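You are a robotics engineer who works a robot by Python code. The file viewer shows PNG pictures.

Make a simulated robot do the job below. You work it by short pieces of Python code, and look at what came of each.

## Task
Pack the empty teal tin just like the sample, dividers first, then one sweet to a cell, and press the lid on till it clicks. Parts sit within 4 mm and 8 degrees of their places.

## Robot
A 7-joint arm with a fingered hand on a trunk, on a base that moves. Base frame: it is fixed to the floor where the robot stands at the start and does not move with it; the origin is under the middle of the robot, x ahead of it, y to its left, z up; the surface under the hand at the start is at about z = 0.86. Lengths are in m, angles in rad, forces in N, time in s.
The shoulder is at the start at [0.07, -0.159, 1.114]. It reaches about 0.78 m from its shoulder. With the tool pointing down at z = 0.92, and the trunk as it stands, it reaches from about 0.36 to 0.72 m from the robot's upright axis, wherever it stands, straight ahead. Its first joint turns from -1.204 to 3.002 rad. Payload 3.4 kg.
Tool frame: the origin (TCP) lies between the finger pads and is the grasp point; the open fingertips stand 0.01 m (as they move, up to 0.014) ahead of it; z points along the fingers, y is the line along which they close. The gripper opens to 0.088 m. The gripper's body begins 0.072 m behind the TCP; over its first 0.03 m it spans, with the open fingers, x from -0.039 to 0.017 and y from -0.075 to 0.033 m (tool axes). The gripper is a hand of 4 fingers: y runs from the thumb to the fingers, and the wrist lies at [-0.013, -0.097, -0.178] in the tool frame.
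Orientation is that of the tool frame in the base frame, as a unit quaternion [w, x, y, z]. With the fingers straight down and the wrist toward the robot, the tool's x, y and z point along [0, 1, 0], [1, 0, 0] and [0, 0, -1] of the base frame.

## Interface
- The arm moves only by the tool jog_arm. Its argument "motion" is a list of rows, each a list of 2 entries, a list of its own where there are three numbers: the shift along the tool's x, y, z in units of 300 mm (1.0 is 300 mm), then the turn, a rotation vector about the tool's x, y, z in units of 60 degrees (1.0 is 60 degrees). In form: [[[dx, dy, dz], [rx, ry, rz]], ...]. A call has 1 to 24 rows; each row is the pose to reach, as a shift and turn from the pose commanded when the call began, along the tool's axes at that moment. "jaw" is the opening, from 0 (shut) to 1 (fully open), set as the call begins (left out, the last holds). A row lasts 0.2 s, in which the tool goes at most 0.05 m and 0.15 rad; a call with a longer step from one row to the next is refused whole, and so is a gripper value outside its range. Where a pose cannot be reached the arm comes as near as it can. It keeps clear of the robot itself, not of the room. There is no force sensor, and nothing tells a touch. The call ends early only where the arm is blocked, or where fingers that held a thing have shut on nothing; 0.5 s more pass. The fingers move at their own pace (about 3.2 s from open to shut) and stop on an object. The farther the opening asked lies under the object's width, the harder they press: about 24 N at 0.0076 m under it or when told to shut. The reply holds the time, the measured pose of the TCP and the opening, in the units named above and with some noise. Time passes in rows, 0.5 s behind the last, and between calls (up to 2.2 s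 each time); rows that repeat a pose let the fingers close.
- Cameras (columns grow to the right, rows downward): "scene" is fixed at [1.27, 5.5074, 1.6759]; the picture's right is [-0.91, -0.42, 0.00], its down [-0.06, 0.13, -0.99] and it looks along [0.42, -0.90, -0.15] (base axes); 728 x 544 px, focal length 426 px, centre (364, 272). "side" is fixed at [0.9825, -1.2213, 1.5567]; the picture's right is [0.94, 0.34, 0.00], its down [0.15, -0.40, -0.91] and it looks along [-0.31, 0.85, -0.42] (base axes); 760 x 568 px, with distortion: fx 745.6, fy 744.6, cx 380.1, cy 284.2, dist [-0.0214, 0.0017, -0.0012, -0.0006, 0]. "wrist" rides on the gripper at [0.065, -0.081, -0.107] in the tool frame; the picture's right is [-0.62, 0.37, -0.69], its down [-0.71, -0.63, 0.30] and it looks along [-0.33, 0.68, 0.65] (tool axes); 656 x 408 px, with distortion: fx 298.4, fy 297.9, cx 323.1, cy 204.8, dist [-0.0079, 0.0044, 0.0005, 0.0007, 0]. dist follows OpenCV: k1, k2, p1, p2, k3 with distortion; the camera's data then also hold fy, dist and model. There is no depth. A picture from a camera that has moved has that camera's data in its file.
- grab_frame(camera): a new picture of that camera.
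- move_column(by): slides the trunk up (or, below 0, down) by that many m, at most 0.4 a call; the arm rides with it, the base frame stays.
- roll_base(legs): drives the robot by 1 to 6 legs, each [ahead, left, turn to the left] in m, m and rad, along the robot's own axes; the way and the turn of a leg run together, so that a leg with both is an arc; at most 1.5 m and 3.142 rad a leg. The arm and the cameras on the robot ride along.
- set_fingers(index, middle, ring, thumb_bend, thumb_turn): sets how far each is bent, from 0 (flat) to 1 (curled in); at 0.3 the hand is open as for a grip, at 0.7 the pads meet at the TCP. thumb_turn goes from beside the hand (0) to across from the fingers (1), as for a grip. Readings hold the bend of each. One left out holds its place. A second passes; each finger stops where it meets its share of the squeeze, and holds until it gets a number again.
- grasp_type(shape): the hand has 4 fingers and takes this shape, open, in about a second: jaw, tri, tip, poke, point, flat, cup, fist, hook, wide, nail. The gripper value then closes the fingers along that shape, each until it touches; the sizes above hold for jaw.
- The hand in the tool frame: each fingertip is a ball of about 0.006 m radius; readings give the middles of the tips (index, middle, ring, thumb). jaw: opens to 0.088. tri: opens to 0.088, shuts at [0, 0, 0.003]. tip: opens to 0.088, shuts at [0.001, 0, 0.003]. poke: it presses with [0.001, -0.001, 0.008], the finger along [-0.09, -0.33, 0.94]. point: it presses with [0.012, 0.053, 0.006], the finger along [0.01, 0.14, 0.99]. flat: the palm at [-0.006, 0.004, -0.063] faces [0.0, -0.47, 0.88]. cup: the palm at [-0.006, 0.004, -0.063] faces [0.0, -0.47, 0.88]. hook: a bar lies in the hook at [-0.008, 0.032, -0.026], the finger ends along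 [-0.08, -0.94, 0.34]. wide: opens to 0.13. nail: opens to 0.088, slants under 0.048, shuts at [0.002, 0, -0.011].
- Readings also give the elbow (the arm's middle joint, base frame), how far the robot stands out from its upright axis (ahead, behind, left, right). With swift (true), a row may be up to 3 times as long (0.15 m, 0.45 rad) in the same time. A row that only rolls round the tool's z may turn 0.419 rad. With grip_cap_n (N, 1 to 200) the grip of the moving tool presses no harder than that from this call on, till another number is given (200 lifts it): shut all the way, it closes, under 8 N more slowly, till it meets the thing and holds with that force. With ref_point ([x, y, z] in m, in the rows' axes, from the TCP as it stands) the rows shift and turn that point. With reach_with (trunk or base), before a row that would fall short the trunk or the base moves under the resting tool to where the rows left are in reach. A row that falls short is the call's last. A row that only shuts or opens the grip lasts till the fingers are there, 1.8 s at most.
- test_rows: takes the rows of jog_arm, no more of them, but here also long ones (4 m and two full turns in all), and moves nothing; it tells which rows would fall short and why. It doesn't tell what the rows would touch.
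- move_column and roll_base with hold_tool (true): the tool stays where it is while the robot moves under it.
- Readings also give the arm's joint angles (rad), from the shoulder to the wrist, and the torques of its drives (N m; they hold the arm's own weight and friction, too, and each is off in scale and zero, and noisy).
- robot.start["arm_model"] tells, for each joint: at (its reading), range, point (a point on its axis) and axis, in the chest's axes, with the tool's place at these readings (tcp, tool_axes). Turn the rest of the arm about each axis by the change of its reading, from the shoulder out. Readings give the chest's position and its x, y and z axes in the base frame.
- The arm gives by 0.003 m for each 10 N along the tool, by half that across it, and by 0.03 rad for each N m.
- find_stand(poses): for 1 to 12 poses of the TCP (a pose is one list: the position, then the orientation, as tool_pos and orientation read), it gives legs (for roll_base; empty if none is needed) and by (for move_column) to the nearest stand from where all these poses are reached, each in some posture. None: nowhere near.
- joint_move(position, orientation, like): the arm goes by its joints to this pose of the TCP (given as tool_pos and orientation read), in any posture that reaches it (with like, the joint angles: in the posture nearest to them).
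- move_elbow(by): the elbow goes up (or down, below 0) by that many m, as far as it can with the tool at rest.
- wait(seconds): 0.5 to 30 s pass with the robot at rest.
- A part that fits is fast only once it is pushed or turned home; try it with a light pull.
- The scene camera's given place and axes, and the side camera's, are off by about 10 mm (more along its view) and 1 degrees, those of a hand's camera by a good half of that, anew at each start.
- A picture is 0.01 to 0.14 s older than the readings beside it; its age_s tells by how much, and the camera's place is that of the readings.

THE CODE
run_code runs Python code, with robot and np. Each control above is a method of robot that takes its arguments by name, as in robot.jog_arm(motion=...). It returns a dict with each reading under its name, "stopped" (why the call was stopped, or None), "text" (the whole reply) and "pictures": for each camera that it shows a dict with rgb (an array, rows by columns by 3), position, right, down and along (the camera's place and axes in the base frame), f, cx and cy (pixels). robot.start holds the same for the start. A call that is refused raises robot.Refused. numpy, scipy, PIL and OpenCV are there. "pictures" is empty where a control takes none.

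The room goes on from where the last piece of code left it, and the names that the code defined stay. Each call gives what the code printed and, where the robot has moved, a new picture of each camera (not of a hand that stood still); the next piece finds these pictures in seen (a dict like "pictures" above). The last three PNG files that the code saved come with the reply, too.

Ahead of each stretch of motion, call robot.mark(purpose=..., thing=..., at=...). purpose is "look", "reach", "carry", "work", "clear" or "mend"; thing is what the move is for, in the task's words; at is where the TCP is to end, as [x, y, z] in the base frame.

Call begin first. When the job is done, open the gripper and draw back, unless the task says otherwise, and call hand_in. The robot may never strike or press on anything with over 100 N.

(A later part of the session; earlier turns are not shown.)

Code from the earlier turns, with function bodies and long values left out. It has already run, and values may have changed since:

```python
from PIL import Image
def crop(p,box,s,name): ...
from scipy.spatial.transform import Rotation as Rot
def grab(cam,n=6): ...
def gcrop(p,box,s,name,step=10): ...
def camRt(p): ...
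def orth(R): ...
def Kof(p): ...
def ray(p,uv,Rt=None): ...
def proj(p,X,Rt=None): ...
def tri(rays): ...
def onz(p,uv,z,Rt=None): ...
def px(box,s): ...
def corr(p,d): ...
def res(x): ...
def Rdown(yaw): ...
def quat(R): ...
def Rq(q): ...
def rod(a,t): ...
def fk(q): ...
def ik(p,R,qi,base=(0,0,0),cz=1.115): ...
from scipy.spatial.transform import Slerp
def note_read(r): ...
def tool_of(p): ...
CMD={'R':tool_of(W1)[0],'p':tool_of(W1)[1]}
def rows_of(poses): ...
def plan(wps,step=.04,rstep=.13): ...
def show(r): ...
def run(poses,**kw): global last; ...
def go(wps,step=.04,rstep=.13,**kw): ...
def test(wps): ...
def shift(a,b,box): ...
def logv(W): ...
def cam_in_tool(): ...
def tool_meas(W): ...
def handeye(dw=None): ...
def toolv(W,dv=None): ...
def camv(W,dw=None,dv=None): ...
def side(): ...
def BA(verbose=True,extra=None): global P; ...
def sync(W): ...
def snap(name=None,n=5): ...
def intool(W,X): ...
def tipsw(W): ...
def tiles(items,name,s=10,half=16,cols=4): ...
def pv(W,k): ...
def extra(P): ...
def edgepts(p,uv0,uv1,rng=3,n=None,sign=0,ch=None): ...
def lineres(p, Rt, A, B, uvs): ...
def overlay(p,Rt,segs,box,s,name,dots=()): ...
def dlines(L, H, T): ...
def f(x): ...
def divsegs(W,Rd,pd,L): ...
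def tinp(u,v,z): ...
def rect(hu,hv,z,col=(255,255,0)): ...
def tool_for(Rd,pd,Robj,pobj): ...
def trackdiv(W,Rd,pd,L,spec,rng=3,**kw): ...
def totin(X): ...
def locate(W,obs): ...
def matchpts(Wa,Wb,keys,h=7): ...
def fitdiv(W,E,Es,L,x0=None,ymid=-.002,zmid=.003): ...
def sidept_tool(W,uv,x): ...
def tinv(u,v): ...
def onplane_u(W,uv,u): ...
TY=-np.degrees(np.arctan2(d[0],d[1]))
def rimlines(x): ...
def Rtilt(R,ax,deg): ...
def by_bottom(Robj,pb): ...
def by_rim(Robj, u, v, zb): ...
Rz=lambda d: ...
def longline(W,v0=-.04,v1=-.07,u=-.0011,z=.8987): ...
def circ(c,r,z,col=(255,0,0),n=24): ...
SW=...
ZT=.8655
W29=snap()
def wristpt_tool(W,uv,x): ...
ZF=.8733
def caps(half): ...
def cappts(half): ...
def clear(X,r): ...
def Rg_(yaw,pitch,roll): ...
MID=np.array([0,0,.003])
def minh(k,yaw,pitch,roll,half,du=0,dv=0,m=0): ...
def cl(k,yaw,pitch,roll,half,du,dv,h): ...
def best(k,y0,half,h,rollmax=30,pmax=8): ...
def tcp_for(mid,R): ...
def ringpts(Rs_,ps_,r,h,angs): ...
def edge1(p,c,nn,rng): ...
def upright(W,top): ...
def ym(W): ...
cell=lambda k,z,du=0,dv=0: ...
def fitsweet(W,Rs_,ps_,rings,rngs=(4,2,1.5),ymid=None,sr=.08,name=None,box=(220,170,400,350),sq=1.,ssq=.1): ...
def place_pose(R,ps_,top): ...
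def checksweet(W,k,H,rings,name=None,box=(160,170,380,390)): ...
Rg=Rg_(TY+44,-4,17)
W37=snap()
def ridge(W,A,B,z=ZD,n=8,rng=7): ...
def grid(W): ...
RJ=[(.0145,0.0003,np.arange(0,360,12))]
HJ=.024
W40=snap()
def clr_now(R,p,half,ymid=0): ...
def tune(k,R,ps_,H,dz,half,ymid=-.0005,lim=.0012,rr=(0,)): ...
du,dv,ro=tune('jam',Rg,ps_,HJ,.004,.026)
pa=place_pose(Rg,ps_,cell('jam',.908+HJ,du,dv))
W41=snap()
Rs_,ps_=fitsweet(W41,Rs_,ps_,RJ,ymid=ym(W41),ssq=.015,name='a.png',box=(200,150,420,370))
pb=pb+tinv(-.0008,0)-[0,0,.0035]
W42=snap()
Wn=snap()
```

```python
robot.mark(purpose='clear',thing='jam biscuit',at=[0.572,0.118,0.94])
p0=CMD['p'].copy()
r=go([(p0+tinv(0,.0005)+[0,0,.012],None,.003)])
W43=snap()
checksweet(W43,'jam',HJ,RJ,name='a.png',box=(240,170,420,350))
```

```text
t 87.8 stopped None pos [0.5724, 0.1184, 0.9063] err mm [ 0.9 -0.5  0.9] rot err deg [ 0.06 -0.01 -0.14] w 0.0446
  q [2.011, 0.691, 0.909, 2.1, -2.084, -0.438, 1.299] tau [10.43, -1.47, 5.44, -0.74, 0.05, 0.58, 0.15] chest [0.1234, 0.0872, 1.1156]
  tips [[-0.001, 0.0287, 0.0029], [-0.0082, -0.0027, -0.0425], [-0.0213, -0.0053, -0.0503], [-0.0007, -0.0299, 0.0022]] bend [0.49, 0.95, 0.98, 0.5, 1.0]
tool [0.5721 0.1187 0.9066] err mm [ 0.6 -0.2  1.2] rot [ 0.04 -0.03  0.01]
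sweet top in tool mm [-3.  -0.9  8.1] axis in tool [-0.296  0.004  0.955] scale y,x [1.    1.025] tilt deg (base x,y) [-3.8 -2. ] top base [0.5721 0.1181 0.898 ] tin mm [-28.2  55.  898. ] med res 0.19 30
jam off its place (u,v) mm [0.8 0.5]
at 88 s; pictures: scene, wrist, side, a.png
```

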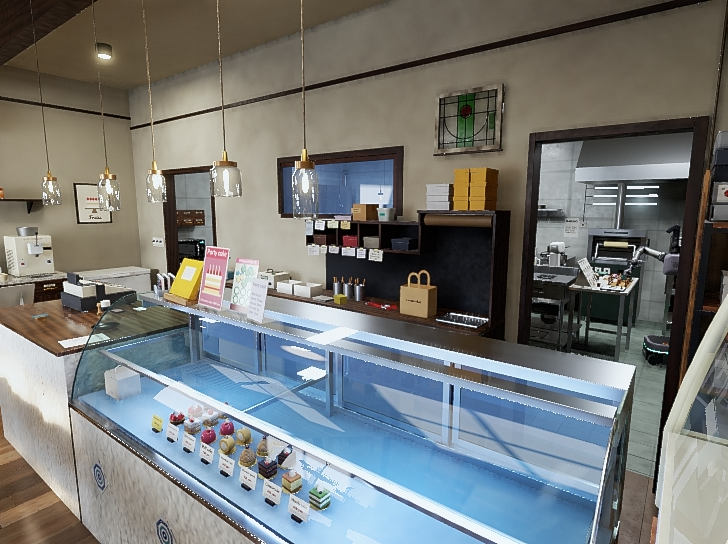

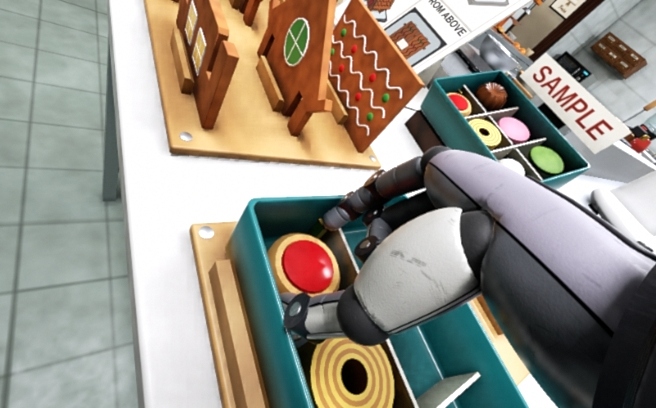

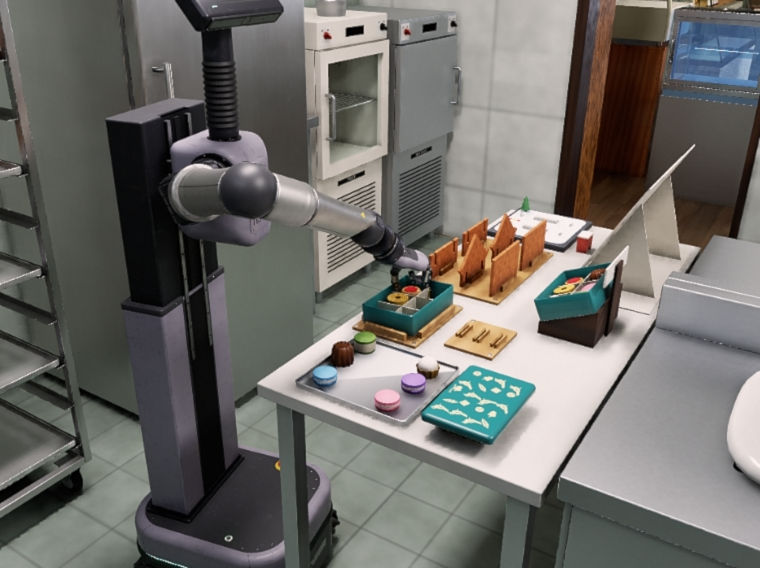

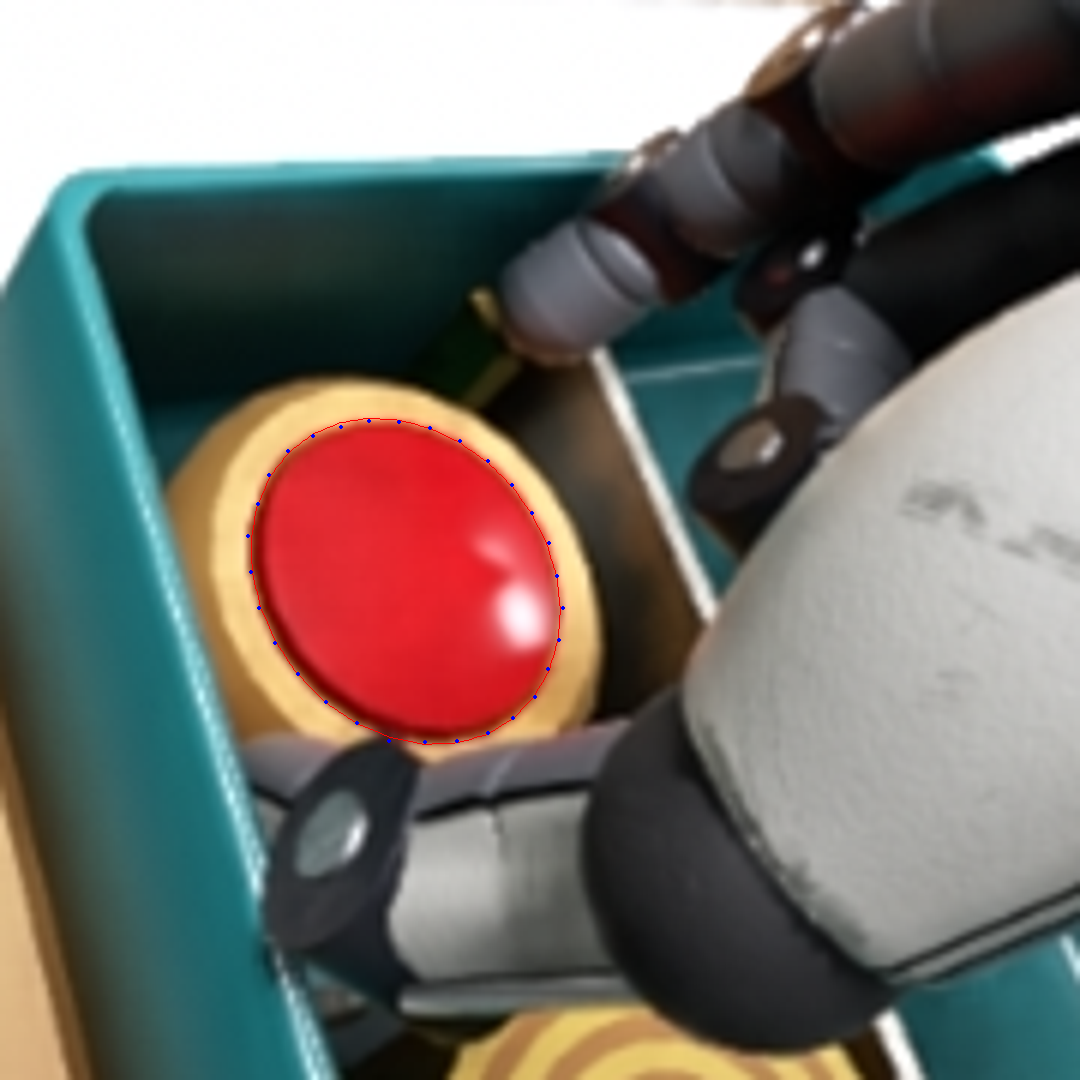

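```python
grid(W43)
print(MID, SW)
HG=.0255
for roll in (-10,-15,-20,-25):
  for yaw in (43,45,47,49):
    best=[]
    for pitch in (-8,-6,-4,-2,0):
        R=Rg_(TY+yaw,pitch,roll)
        for du in (-.001,0,.001):
            for dv in (-.001,0,.001):
                pb_=tcp_for(cell('green',ZF+HG-.006+.002,du,dv),R)
                best.append((min(clr_now(R,pb_+[0,0,e],.0275).min() for e in (0,.004,.008)),pitch,du,dv))
    print(roll,yaw,sorted(best)[-1])
R=Rg_(TY+47,-3,-20)
test([(CMD['p']+[0,0,.05],CMD['R']),([.5496,-.0946,.93],R),([.5496,-.0946,.885],R),(cell('green',.96),R),(cell('green',.895),R)])
```

```text
long v+ 2.0 (5); long mid 2.1 (5); s- far -27.6 (5); 
[0.    0.    0.003] {'green': [array([ 0.5496, -0.0946]), 0.021, np.float64(0.8907266970790466)], 'jam': [array([ 0.6147, -0.1353]), 0.021, np.float64(0.8892584572270013)], 'yellow': [array([ 0.5909, -0.2147]), 0.021, np.float64(0.8929635876427231)], 'purple': [array([ 0.6752, -0.1907]), 0.021, np.float64(0.8845368894231244)], 'can': [array([ 0.5286, -0.1492]), 0.021, np.float64(0.8994357236227485)], 'white': [array([ 0.6843, -0.1357]), 0.021, np.float64(0.8826985100191157)], 'pink': [array([ 0.6497, -0.2564]), 0.021, np.float64(0.8854768820846661)], 'blue': [array([ 0.5268, -0.2227]), 0.021, np.float64(0.884405094283735)]}
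-10 43 (np.float64(-4.0), 0, 0, 0.001)
-10 45 (np.float64(-3.3), 0, 0, 0.001)
-10 47 (np.float64(-2.7), -4, 0.001, 0.001)
-10 49 (np.float64(-3.2), -4, 0.001, 0.001)
-15 43 (np.float64(-3.6), 0, 0, 0.001)
-15 45 (np.float64(-3.1), -2, 0.001, 0.001)
-15 47 (np.float64(-2.5), -2, 0.001, 0)
-15 49 (np.float64(-2.6), -6, 0.001, 0.001)
-20 43 (np.float64(-3.6), 0, 0.001, 0.001)
-20 45 (np.float64(-2.7), 0, 0.001, 0)
-20 47 (np.float64(-2.4), 0, 0.001, -0.001)
-20 49 (np.float64(-2.3), -4, 0.001, 0)
-25 43 (np.float64(-3.1), 0, 0.001, 0)
-25 45 (np.float64(-2.6), 0, 0.001, -0.001)
-25 47 (np.float64(-2.5), -2, 0.001, -0.001)
-25 49 (np.float64(-2.4), -4, 0.001, -0.001)
every row is in reach
fingertips at the last pose, as now bent (base frame): [[0.626, 0.012, 0.895], [0.593, 0.0, 0.938], [0.596, -0.009, 0.95], [0.578, -0.019, 0.892]]
at 88 s; pictures: scene, wrist, side
```

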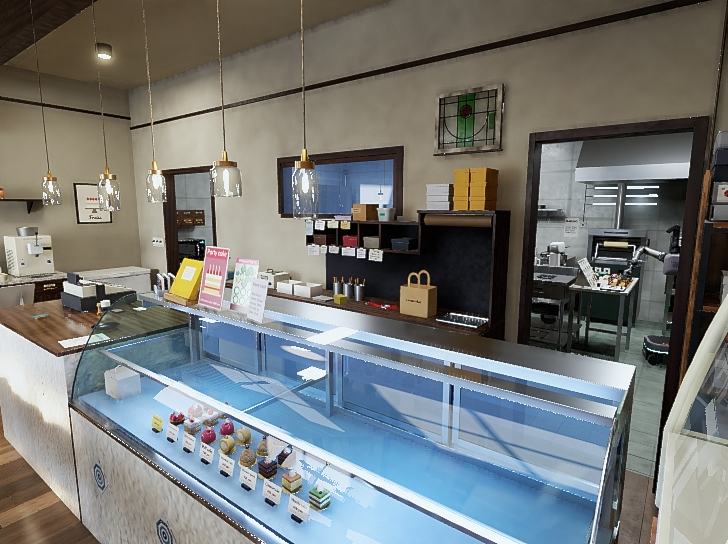

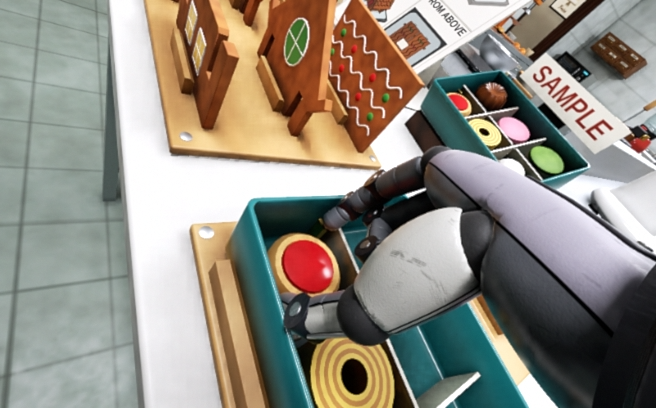

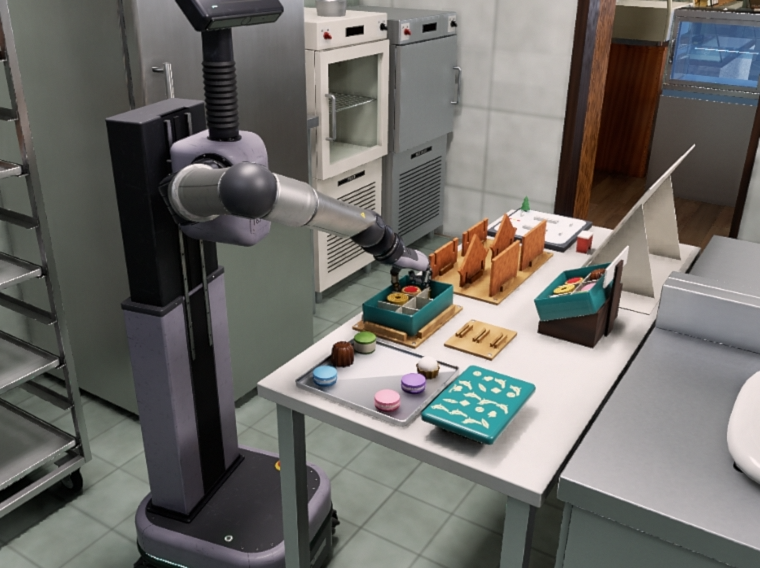

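```python
def scan(k,zc,half,yaws,rolls,pitches,dd=(-.001,0,.001)):
    out=[]
    for yaw in yaws:
      for roll in rolls:
        for pitch in pitches:
            R=Rg_(TY+yaw,pitch,roll)
            for du in dd:
              for dv in dd:
                pb_=tcp_for(cell(k,zc,du,dv),R); c=np.min([clr_now(R,pb_+[0,0,e],half) for e in (0,.004,.008)],0)
                out.append((c.min()-.01*abs(roll),yaw,pitch,roll,du,dv,tuple(c)))
    out.sort(reverse=True); return out[0]
for zc in (.895,.898,.901):
    for yaws in ((44,46,48,50),(-48,-45,-42)):
        print(zc,scan('green',zc,.0268,yaws,(-25,-18,-10,0,10),(-8,-4,0,4,8)))
gcrop(W29,(0,0,656,408),2,'a.png'); gcrop(W37,(0,0,656,408),2,'b.png')
```

```text
0.895 (np.float64(-2.08), 48, -4, -18, 0.001, 0, (np.float64(-1.5), np.float64(-1.9), np.float64(13.1)))
0.895 (np.float64(-2.7), -45, -8, 0, -0.001, 0.001, (np.float64(-1.8), np.float64(-2.7), np.float64(10.2)))
0.898 (np.float64(-0.75), 46, 0, -25, 0, -0.001, (np.float64(-0.3), np.float64(-0.5), np.float64(15.4)))
0.898 (np.float64(-1.8), -45, -8, 0, -0.001, 0.001, (np.float64(-1.7), np.float64(-1.8), np.float64(12.9)))
0.901 (np.float64(0.35), 48, -4, -25, 0, 0.001, (np.float64(0.8), np.float64(0.6), np.float64(20.2)))
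0.901 (np.float64(-1.0), -45, -8, 0, -0.001, 0.001, (np.float64(-0.9), np.float64(-1.0), np.float64(15.7)))
at 88 s; pictures: a.png, b.png
```

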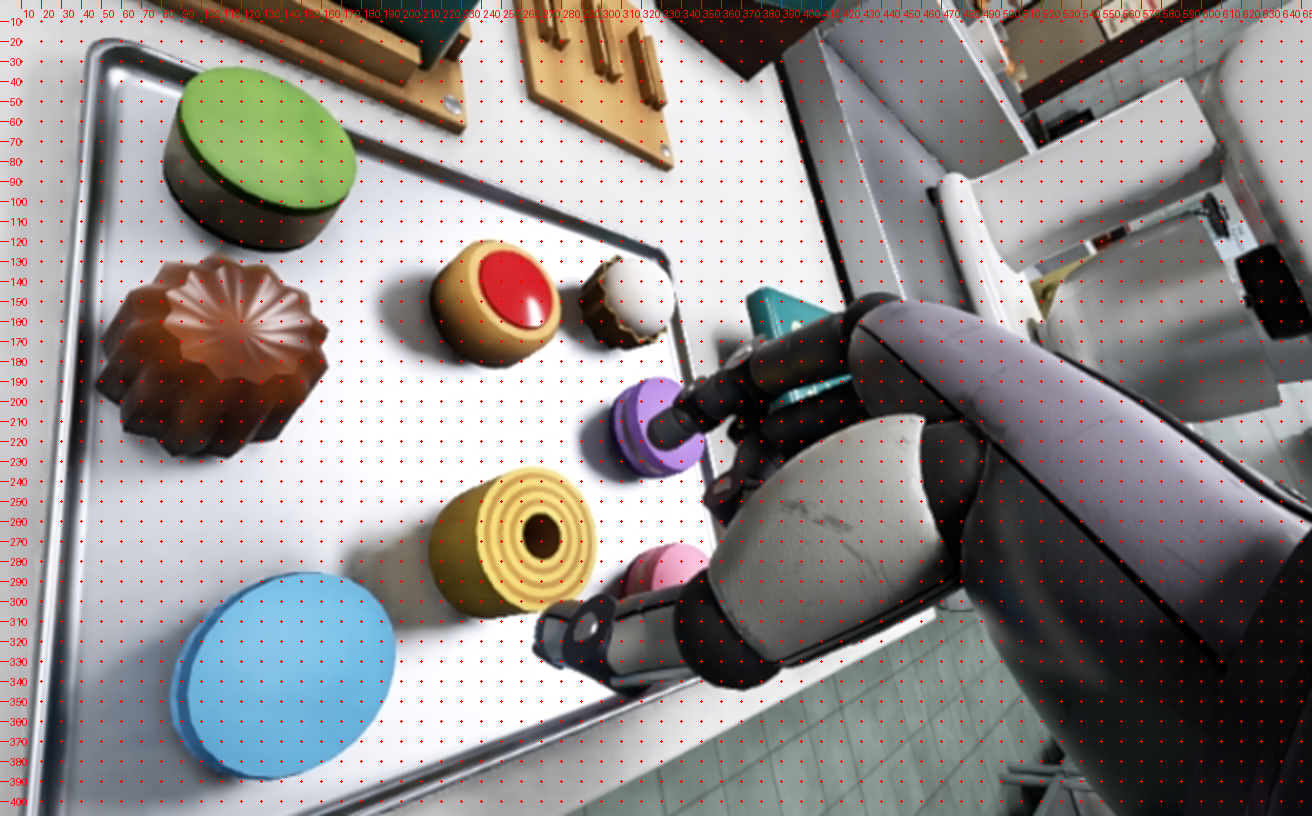

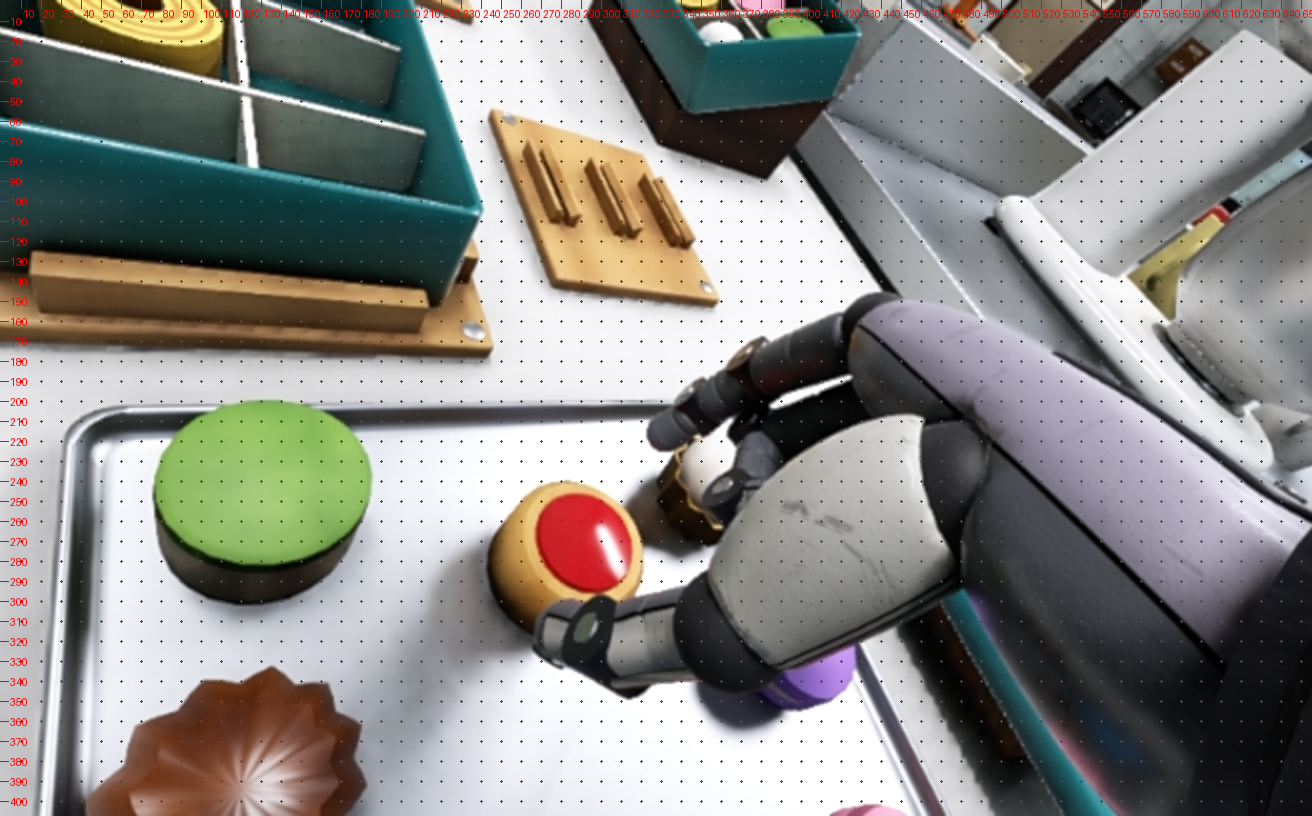

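```python
Rg=Rg_(TY+47,-2,-22)
g=SW['green']; pg=tcp_for([*g[0],.886],Rg)
robot.mark(purpose='reach',thing='green cake',at=pg.tolist())
p0=CMD['p'].copy(); R0=CMD['R'].copy(); sl=Slerp([0,1],Rot.from_matrix([R0,Rg]))
r=go([(p0+[0,0,.016],None,.008),(p0+[0,-.002,.04],None,.025),([.568,.085,.96],sl(.15).as_matrix()),([.553,-.06,.955],sl(.85).as_matrix()),([pg[0],pg[1],.925],Rg,.025)])
W44=snap()
grid(W44)
overlay(W44,camv(W44),circ(g[0],.0205,.8907)+circ(g[0],.0205,ZT),(180,170,400,390),5,'a.png')
```

```text
t 88.7 stopped stopped in row 2: the held thing left the tool; the commanded pose is now the measured one pos [0.572, 0.12, 0.9153] err mm [ 23.1 213.8  -9.7] rot err deg [33.86 19.35 -0.93] w 0.0384
  q [2.042, 0.689, 0.909, 2.107, -2.044, -0.443, 1.283] tau [11.28, -2.02, 4.81, -2.34, 0.01, 0.46, -0.01] chest [0.1228, 0.0876, 1.1156]
  tips [[-0.0006, 0.0259, 0.0044], [-0.0083, -0.0031, -0.0398], [-0.0211, -0.0062, -0.0469], [-0.0013, -0.0272, 0.0027]] bend [0.51, 0.93, 0.95, 0.54, 1.0]
t: 88.7
tool_pos: [0.572, 0.12, 0.9153]
orientation: [-0.111, 0.48, 0.864, 0.104]
gripper_width: 0.0384
shape: tip
bend: [0.51, 0.93, 0.95, 0.54, 1.0]
fingertips: [[-0.0006, 0.0259, 0.0044], [-0.0083, -0.0031, -0.0398], [-0.0211, -0.0062, -0.0469], [-0.0013, -0.0272, 0.0027]]
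joint angles: [2.042, 0.689, 0.909, 2.107, -2.044, -0.443, 1.283]
joint torques: [11.28, -2.02, 4.81, -2.34, 0.01, 0.46, -0.01]
elbow: [0.4018, -0.2313, 1.2045]
joints allow a turn about the tool's z of: [3.316, -0.175]
trunk travel left (down, up): [-0.738, 0.102]
robot x, y, heading: [0.122, 0.0873, -0.003]
stands out: [0.501, 0.248, 0.26, 0.394]
chest position: [0.1228, 0.0876, 1.1156]
chest axes: [[1.0, -0.0026, -0.0008], [0.0026, 1.0, 0.0011], [0.0007, -0.0011, 1.0]]
stopped in row 2: the held thing left the tool; the commanded pose is now the measured one
tool [0.5712 0.1194 0.9154] err mm [ 22.3 213.1  -9.6] rot [33.76 19.42 -0.94]
long v+ -2.2 (6); long mid -2.1 (5);
at 89 s; pictures: scene, wrist, side, a.png
```

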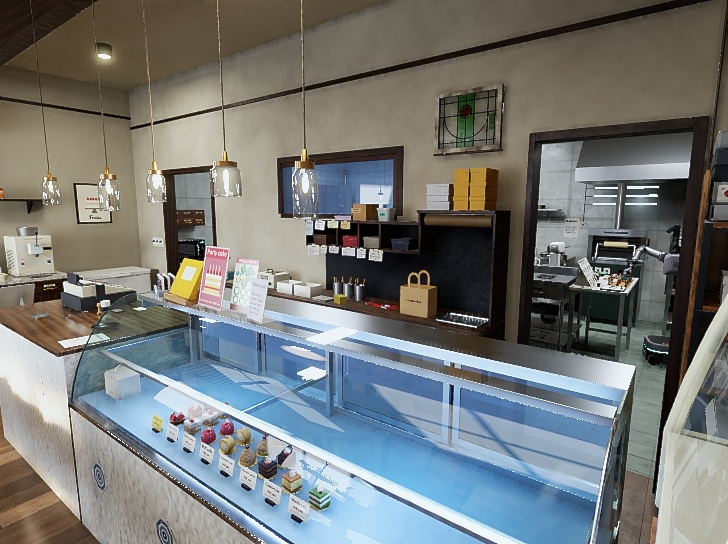

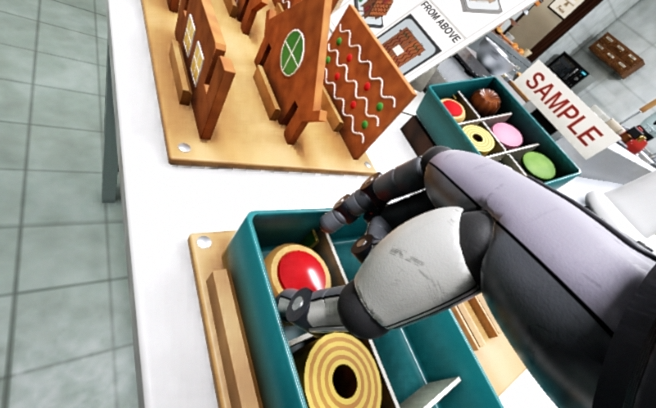

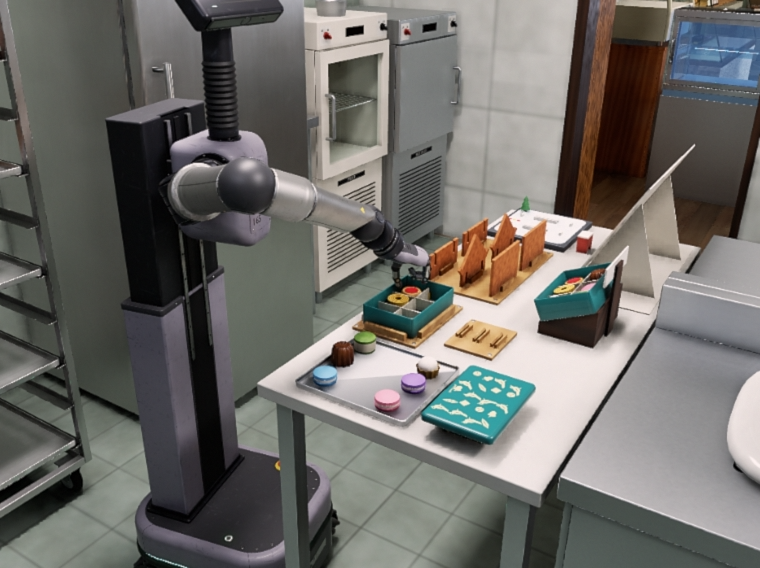

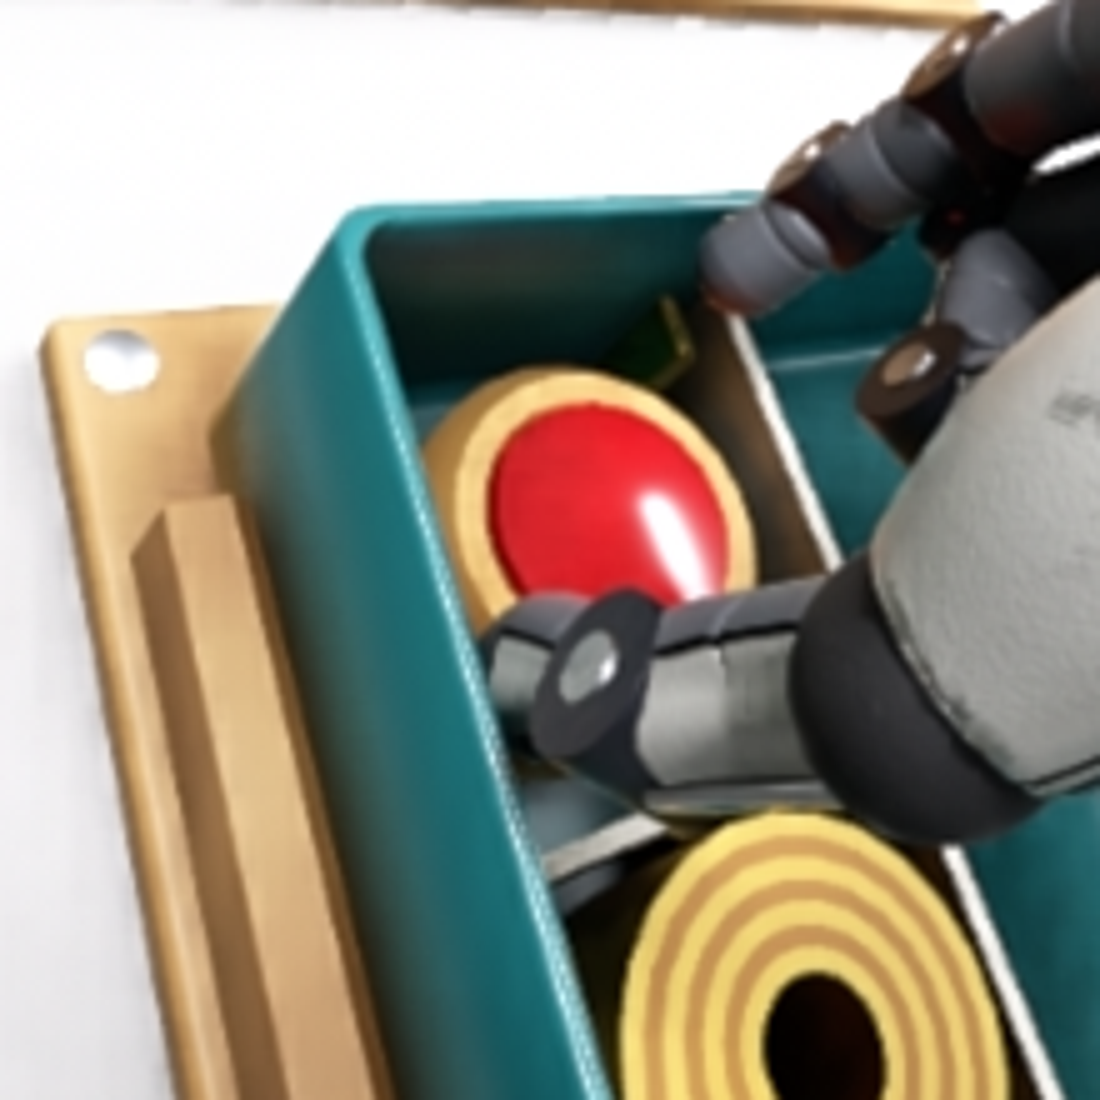

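```python
sync(W44); checksweet(W44,'jam',HJ,RJ)
robot.mark(purpose='reach',thing='green cake',at=pg.tolist())
p0=CMD['p'].copy(); R0=CMD['R'].copy(); sl=Slerp([0,1],Rot.from_matrix([R0,Rg]))
r=go([(p0+[0,0,.012],None,.012),(p0+[0,-.002,.032],None,.025),([.568,.085,.96],sl(.15).as_matrix()),([.553,-.06,.955],sl(.85).as_matrix()),([pg[0],pg[1],.925],Rg,.025)])
W45=snap()
if not r['stopped']:
    grid(W45)
    overlay(W45,camv(W45),circ(g[0],.0205,.8907)+circ(g[0],.0205,ZT),(180,170,400,390),5,'a.png')
```

```text
sweet top in tool mm [-7.1 -2.3 16. ] axis in tool [-0.291 -0.069  0.954] scale y,x [1.004 1.011] tilt deg (base x,y) [-0.1 -0.1] top base [0.5714 0.117  0.898 ] tin mm [-28.7  53.8 898. ] med res 0.17 23
jam off its place (u,v) mm [ 0.3 -0.7]
t 91.1 stopped None pos [0.5475, -0.0928, 0.9257] err mm [-1.4  1.   0.7] rot err deg [0.01 0.1  0.05] w 0.0399
  q [2.562, 1.213, 0.417, 2.457, -2.321, -0.855, 0.75] tau [6.11, -5.74, 4.01, -1.52, -0.35, 0.08, 0.07] chest [0.1209, 0.0876, 1.114]
  tips [[-0.0006, 0.0259, 0.0044], [-0.0083, -0.0031, -0.0398], [-0.0211, -0.0062, -0.0469], [0.0003, -0.0271, 0.0034]] bend [0.51, 0.93, 0.95, 0.53, 1.0]
tool [ 0.5481 -0.0928  0.9257] err mm [-0.8  0.9  0.7] rot [-0.03  0.19  0.07]
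long mid -2.3 (3); long v- -2.4 (7); s- near -29.5 (5); s- far -27.9 (7);
at 91 s; pictures: scene, wrist, side, a.png
```

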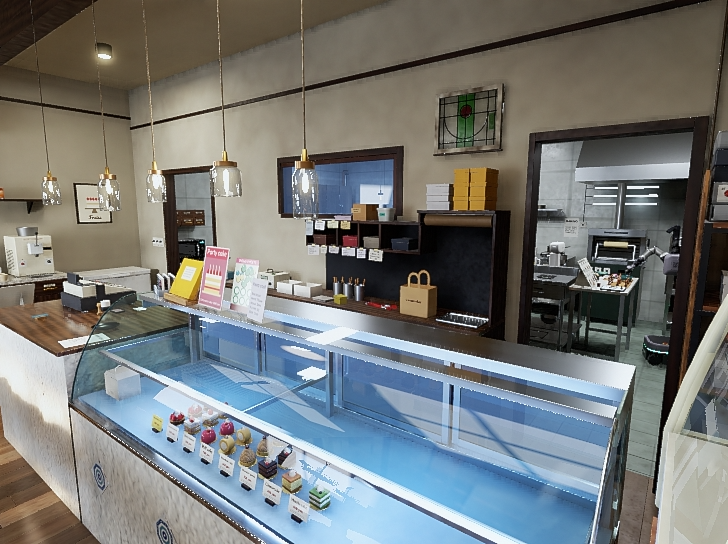

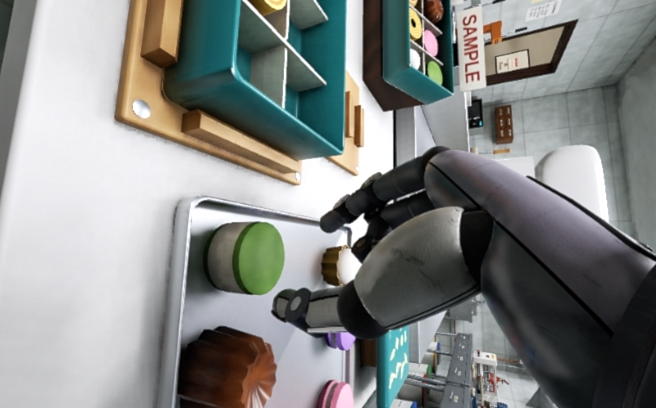

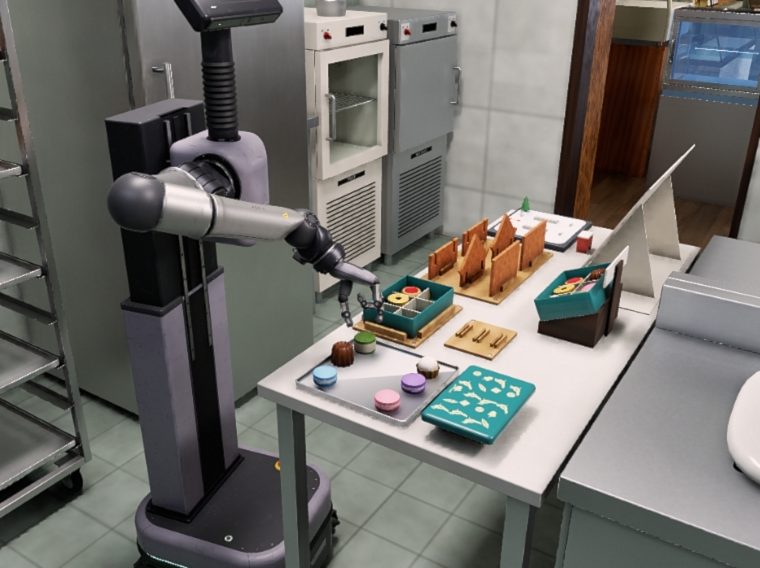

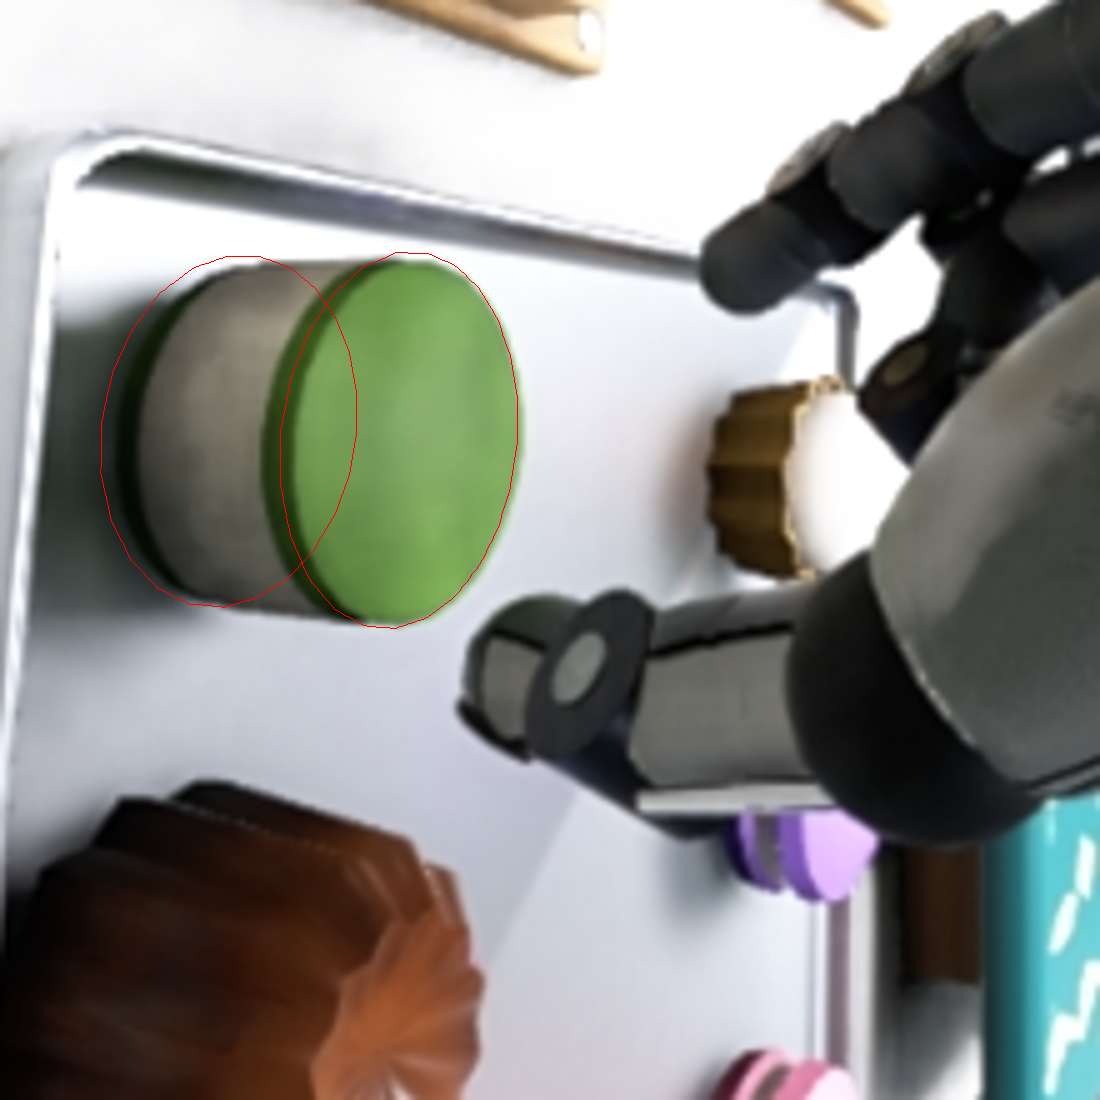

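```python
print({k:np.round(pv(W45,k),1) for k in ['scr_mm','scr_pm','rack_scr','rack_scr2']})
tf=tiles([(W45,pv(W45,k),k) for k in ['scr_mm','scr_pm','rack_scr','rack_scr2']],'a.png')
```

```text
{'scr_mm': array([141.6, 107.3]), 'scr_pm': array([298.5, 173.4]), 'rack_scr': array([330.4,  51. ]), 'rack_scr2': array([357.6, 166.5])}
at 91 s; pictures: a.png
```

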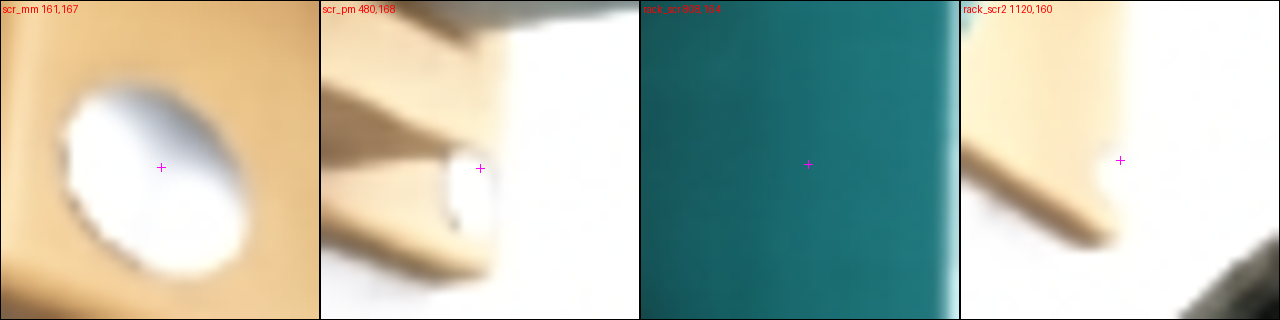

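```python
locate(W45,{'scr_mm':tf(156,181),'scr_pm':tf(472,192),'rack_scr2':tf(1112,178)})
grid(W45)
HG=.025
RG=[(.02,0,np.arange(0,360,12))]
R_,p_=upright(W45,[*g[0],ZT+HG])
for a in range(0,360,30): print(a,np.round(proj(W45,ringpts(R_,p_,.02,HG,np.array([a],float)),handeye()),0),end='; ')
print()
RG=[(.02,0,np.arange(0,360,12)),(.02,HG,np.arange(-100,30,12))]
Rs_,ps_=fitsweet(W45,R_,p_,RG,sr=.005,ssq=.005,name='a.png',box=(180,190,320,330))
```

```text
dv [ 0.4 -2.   4.4  0.3  0.8  0.5] res px 0.81 tool [ 0.5484 -0.092   0.9261]
long mid -1.9 (4); long v- -1.8 (8); s- near -28.1 (6); s- far -26.0 (7); 
0 [[209. 232.]]; 30 [[222. 224.]]; 60 [[235. 224.]]; 90 [[244. 233.]]; 120 [[249. 247.]]; 150 [[249. 263.]]; 180 [[243. 278.]]; 210 [[232. 289.]]; 240 [[219. 291.]]; 270 [[207. 284.]]; 300 [[200. 268.]]; 330 [[201. 249.]]; 
sweet top in tool mm [ 9.7 -0.3 33.8] axis in tool [ 0.374 -0.034  0.927] scale y,x [0.999 1.   ] tilt deg (base x,y) [0. 0.] top base [ 0.5512 -0.0945  0.8912] tin mm [  -2.3 -157.   891.2] med res 0.05 39
at 91 s; pictures: a.png
```

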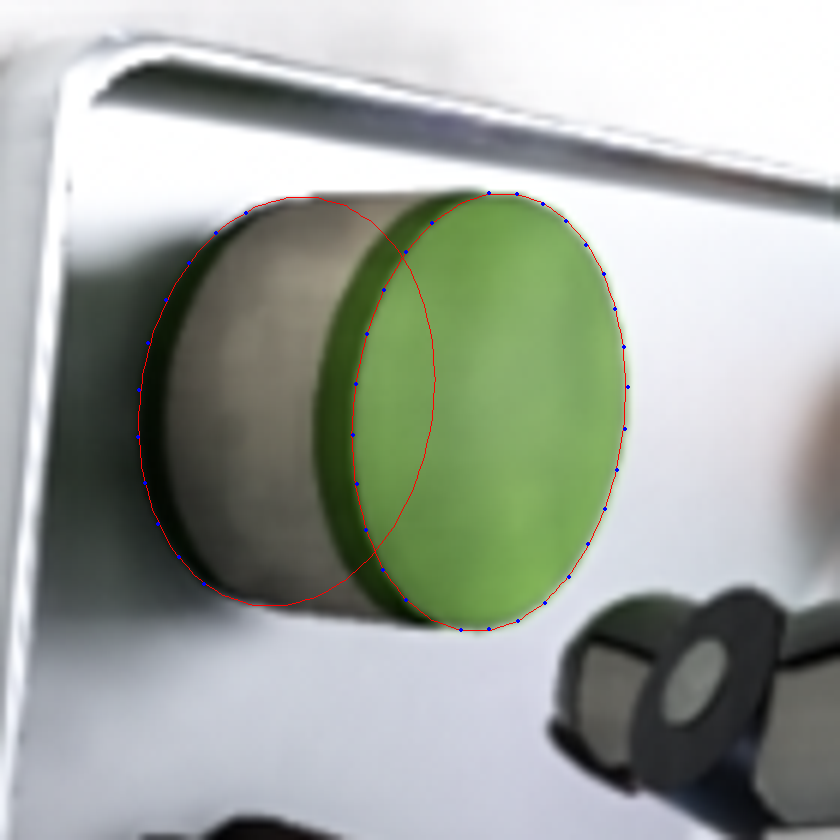

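```python
gt=np.array([.5508,-.0946,.891])
pg=tcp_for(gt-[0,0,.005],Rg)-[0,.0007,.0007]
r=go([(pg+[0,0,.028],None,.012),(pg+[0,0,.008],None,.01),(pg,None,.004)],jaw=.6)
W46=snap()
R_,p_=upright(W46,gt)
Rs_,ps_=fitsweet(W46,R_,p_,[(.02,0,np.arange(-100,170,10)),(.02,HG,np.arange(-100,30,12))],sr=.005,ssq=.005,name='a.png',box=(200,170,380,350))
print('tips mid rel. to top (base mm)',np.round(toolv(W46)[0]@(np.array([0,ym(W46),.003])-ps_)*1000,1))
```

```text
t 92.5 stopped None pos [0.55, -0.0942, 0.8872] err mm [-0.1  0.2 -0.9] rot err deg [-0.09  0.15  0.03] w 0.0568
  q [2.4, 1.194, 0.424, 2.431, -2.515, -0.824, 0.869] tau [6.43, -5.52, 4.62, -1.36, -0.38, 0.07, 0.04] chest [0.1211, 0.0877, 1.114]
  tips [[0.0004, 0.0317, 0.0038], [-0.0083, -0.0031, -0.0398], [-0.0211, -0.0062, -0.0469], [-0.0001, -0.0334, 0.0032]] bend [0.45, 0.93, 0.95, 0.44, 0.99]
tool [ 0.5496 -0.0947  0.8878] err mm [-0.5 -0.3 -0.2] rot [-0.11  0.19  0.07]
sweet top in tool mm [-2.2  0.7 -2.9] axis in tool [ 0.374 -0.032  0.927] scale y,x [0.999 1.012] tilt deg (base x,y) [0. 0.] top base [ 0.5506 -0.0951  0.8914] tin mm [  -2.7 -157.7  891.4] med res 0.23 34
tips mid rel. to top (base mm) [-0.8 -0.8 -6.3]
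at 92 s; pictures: scene, wrist, side, a.png
```

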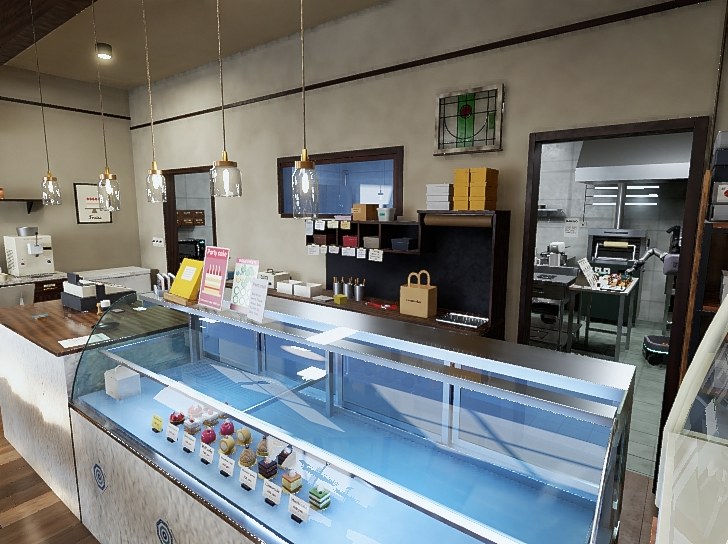

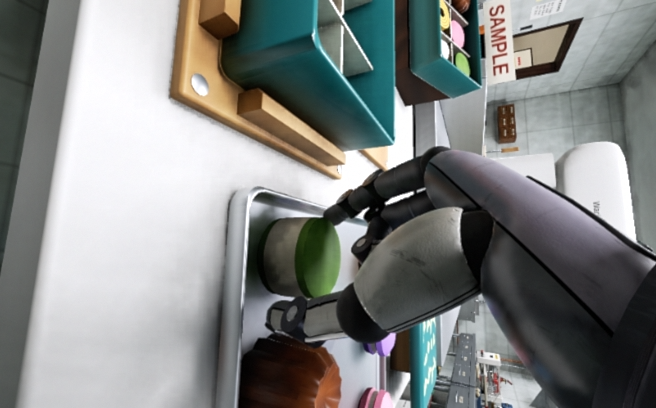

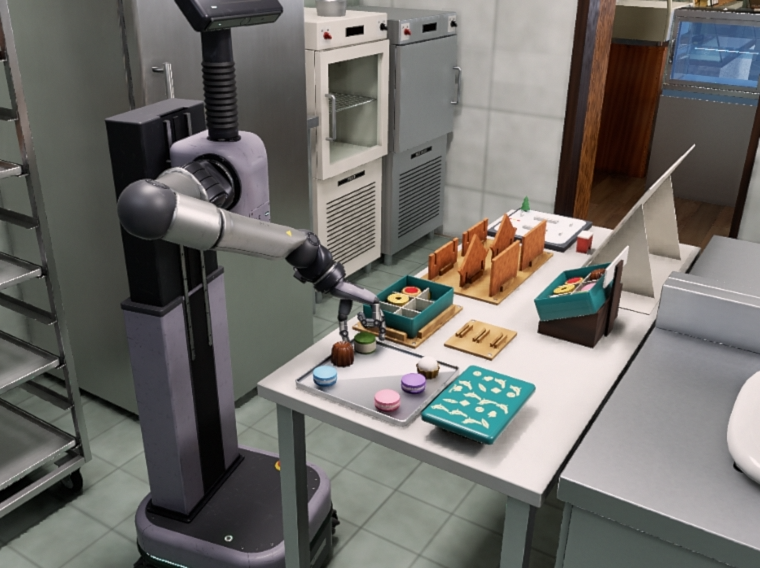

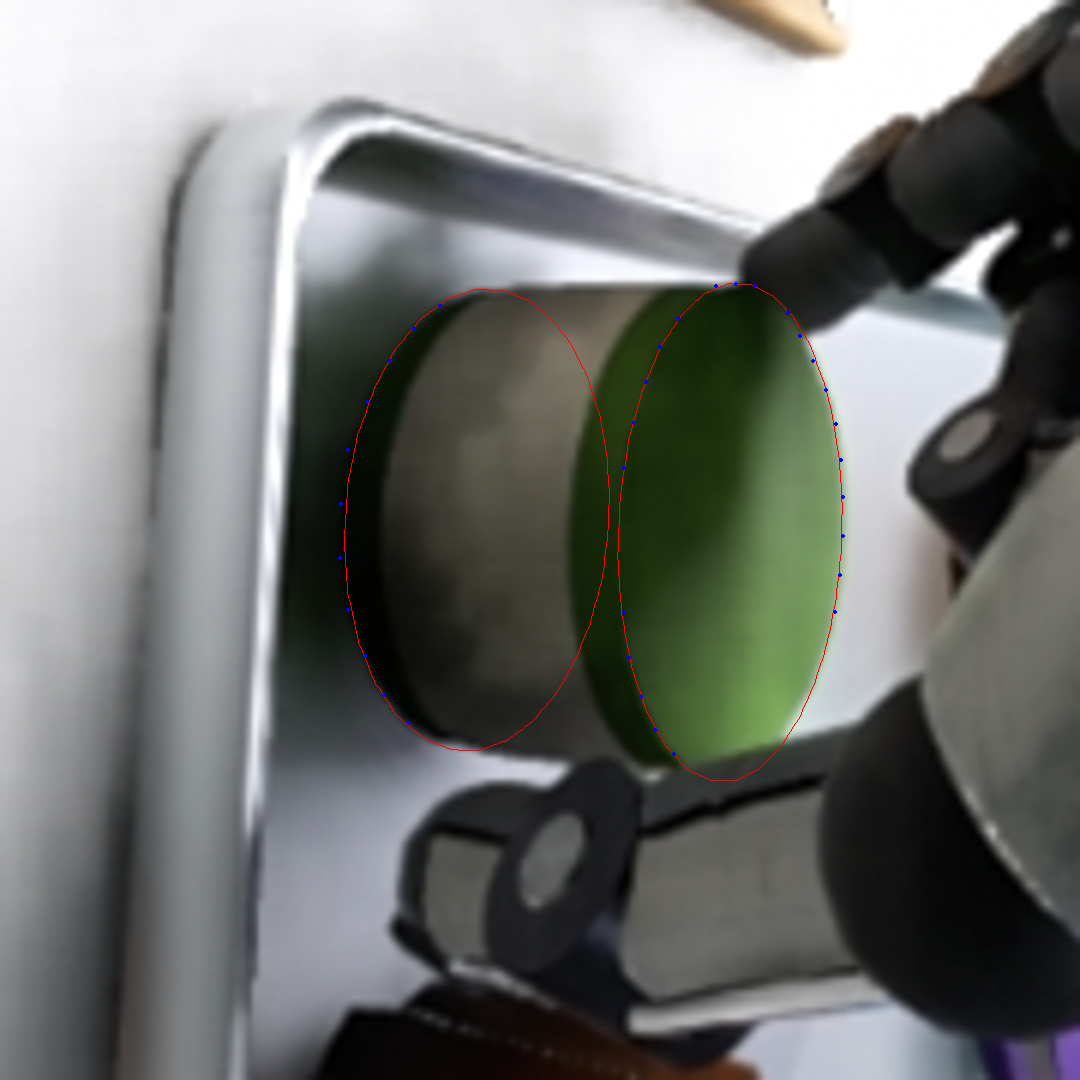

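```python
p1=CMD['p']+[.0006,.0006,.001]
r=run([(p1,Rg),(p1,Rg)],jaw=0,grip_cap_n=2.5)
W47=snap()
RG=[(.02,0,np.arange(-100,170,10)),(.02,HG,np.arange(-100,30,12))]
Rs_,ps_=fitsweet(W47,Rs_,ps_,RG,ymid=ym(W47),sr=.03,name='a.png',box=(200,170,380,350))
print('tips mid rel. to top (base mm)',np.round(toolv(W47)[0]@(np.array([0,ym(W47),.003])-ps_)*1000,1))
```

```text
t 93.4 stopped None pos [0.55, -0.0934, 0.889] err mm [-0.7  0.4 -0.1] rot err deg [-0.09  0.15  0.03] w 0.0364
  q [2.403, 1.19, 0.426, 2.429, -2.506, -0.824, 0.867] tau [7.11, -4.94, 4.49, -1.05, -0.26, 0.11, 0.03] chest [0.121, 0.0876, 1.1139]
  tips [[0.0005, 0.0237, 0.0044], [-0.0083, -0.0031, -0.0398], [-0.0211, -0.0062, -0.0469], [0.0, -0.0279, 0.003]] bend [0.53, 0.93, 0.95, 0.53, 1.0]
tool [ 0.5503 -0.0937  0.8892] err mm [-0.4  0.1  0.1] rot [0.02 0.16 0.05]
sweet top in tool mm [-0.8 -1.4 -2.9] axis in tool [ 0.364 -0.029  0.931] scale y,x [0.976 0.988] tilt deg (base x,y) [-0.5  0.3] top base [ 0.5489 -0.0943  0.8922] tin mm [  -4.6 -157.3  892.2] med res 0.23 31
tips mid rel. to top (base mm) [ 0.6 -1.4 -5.8]
at 93 s; pictures: scene, wrist, side, a.png
```

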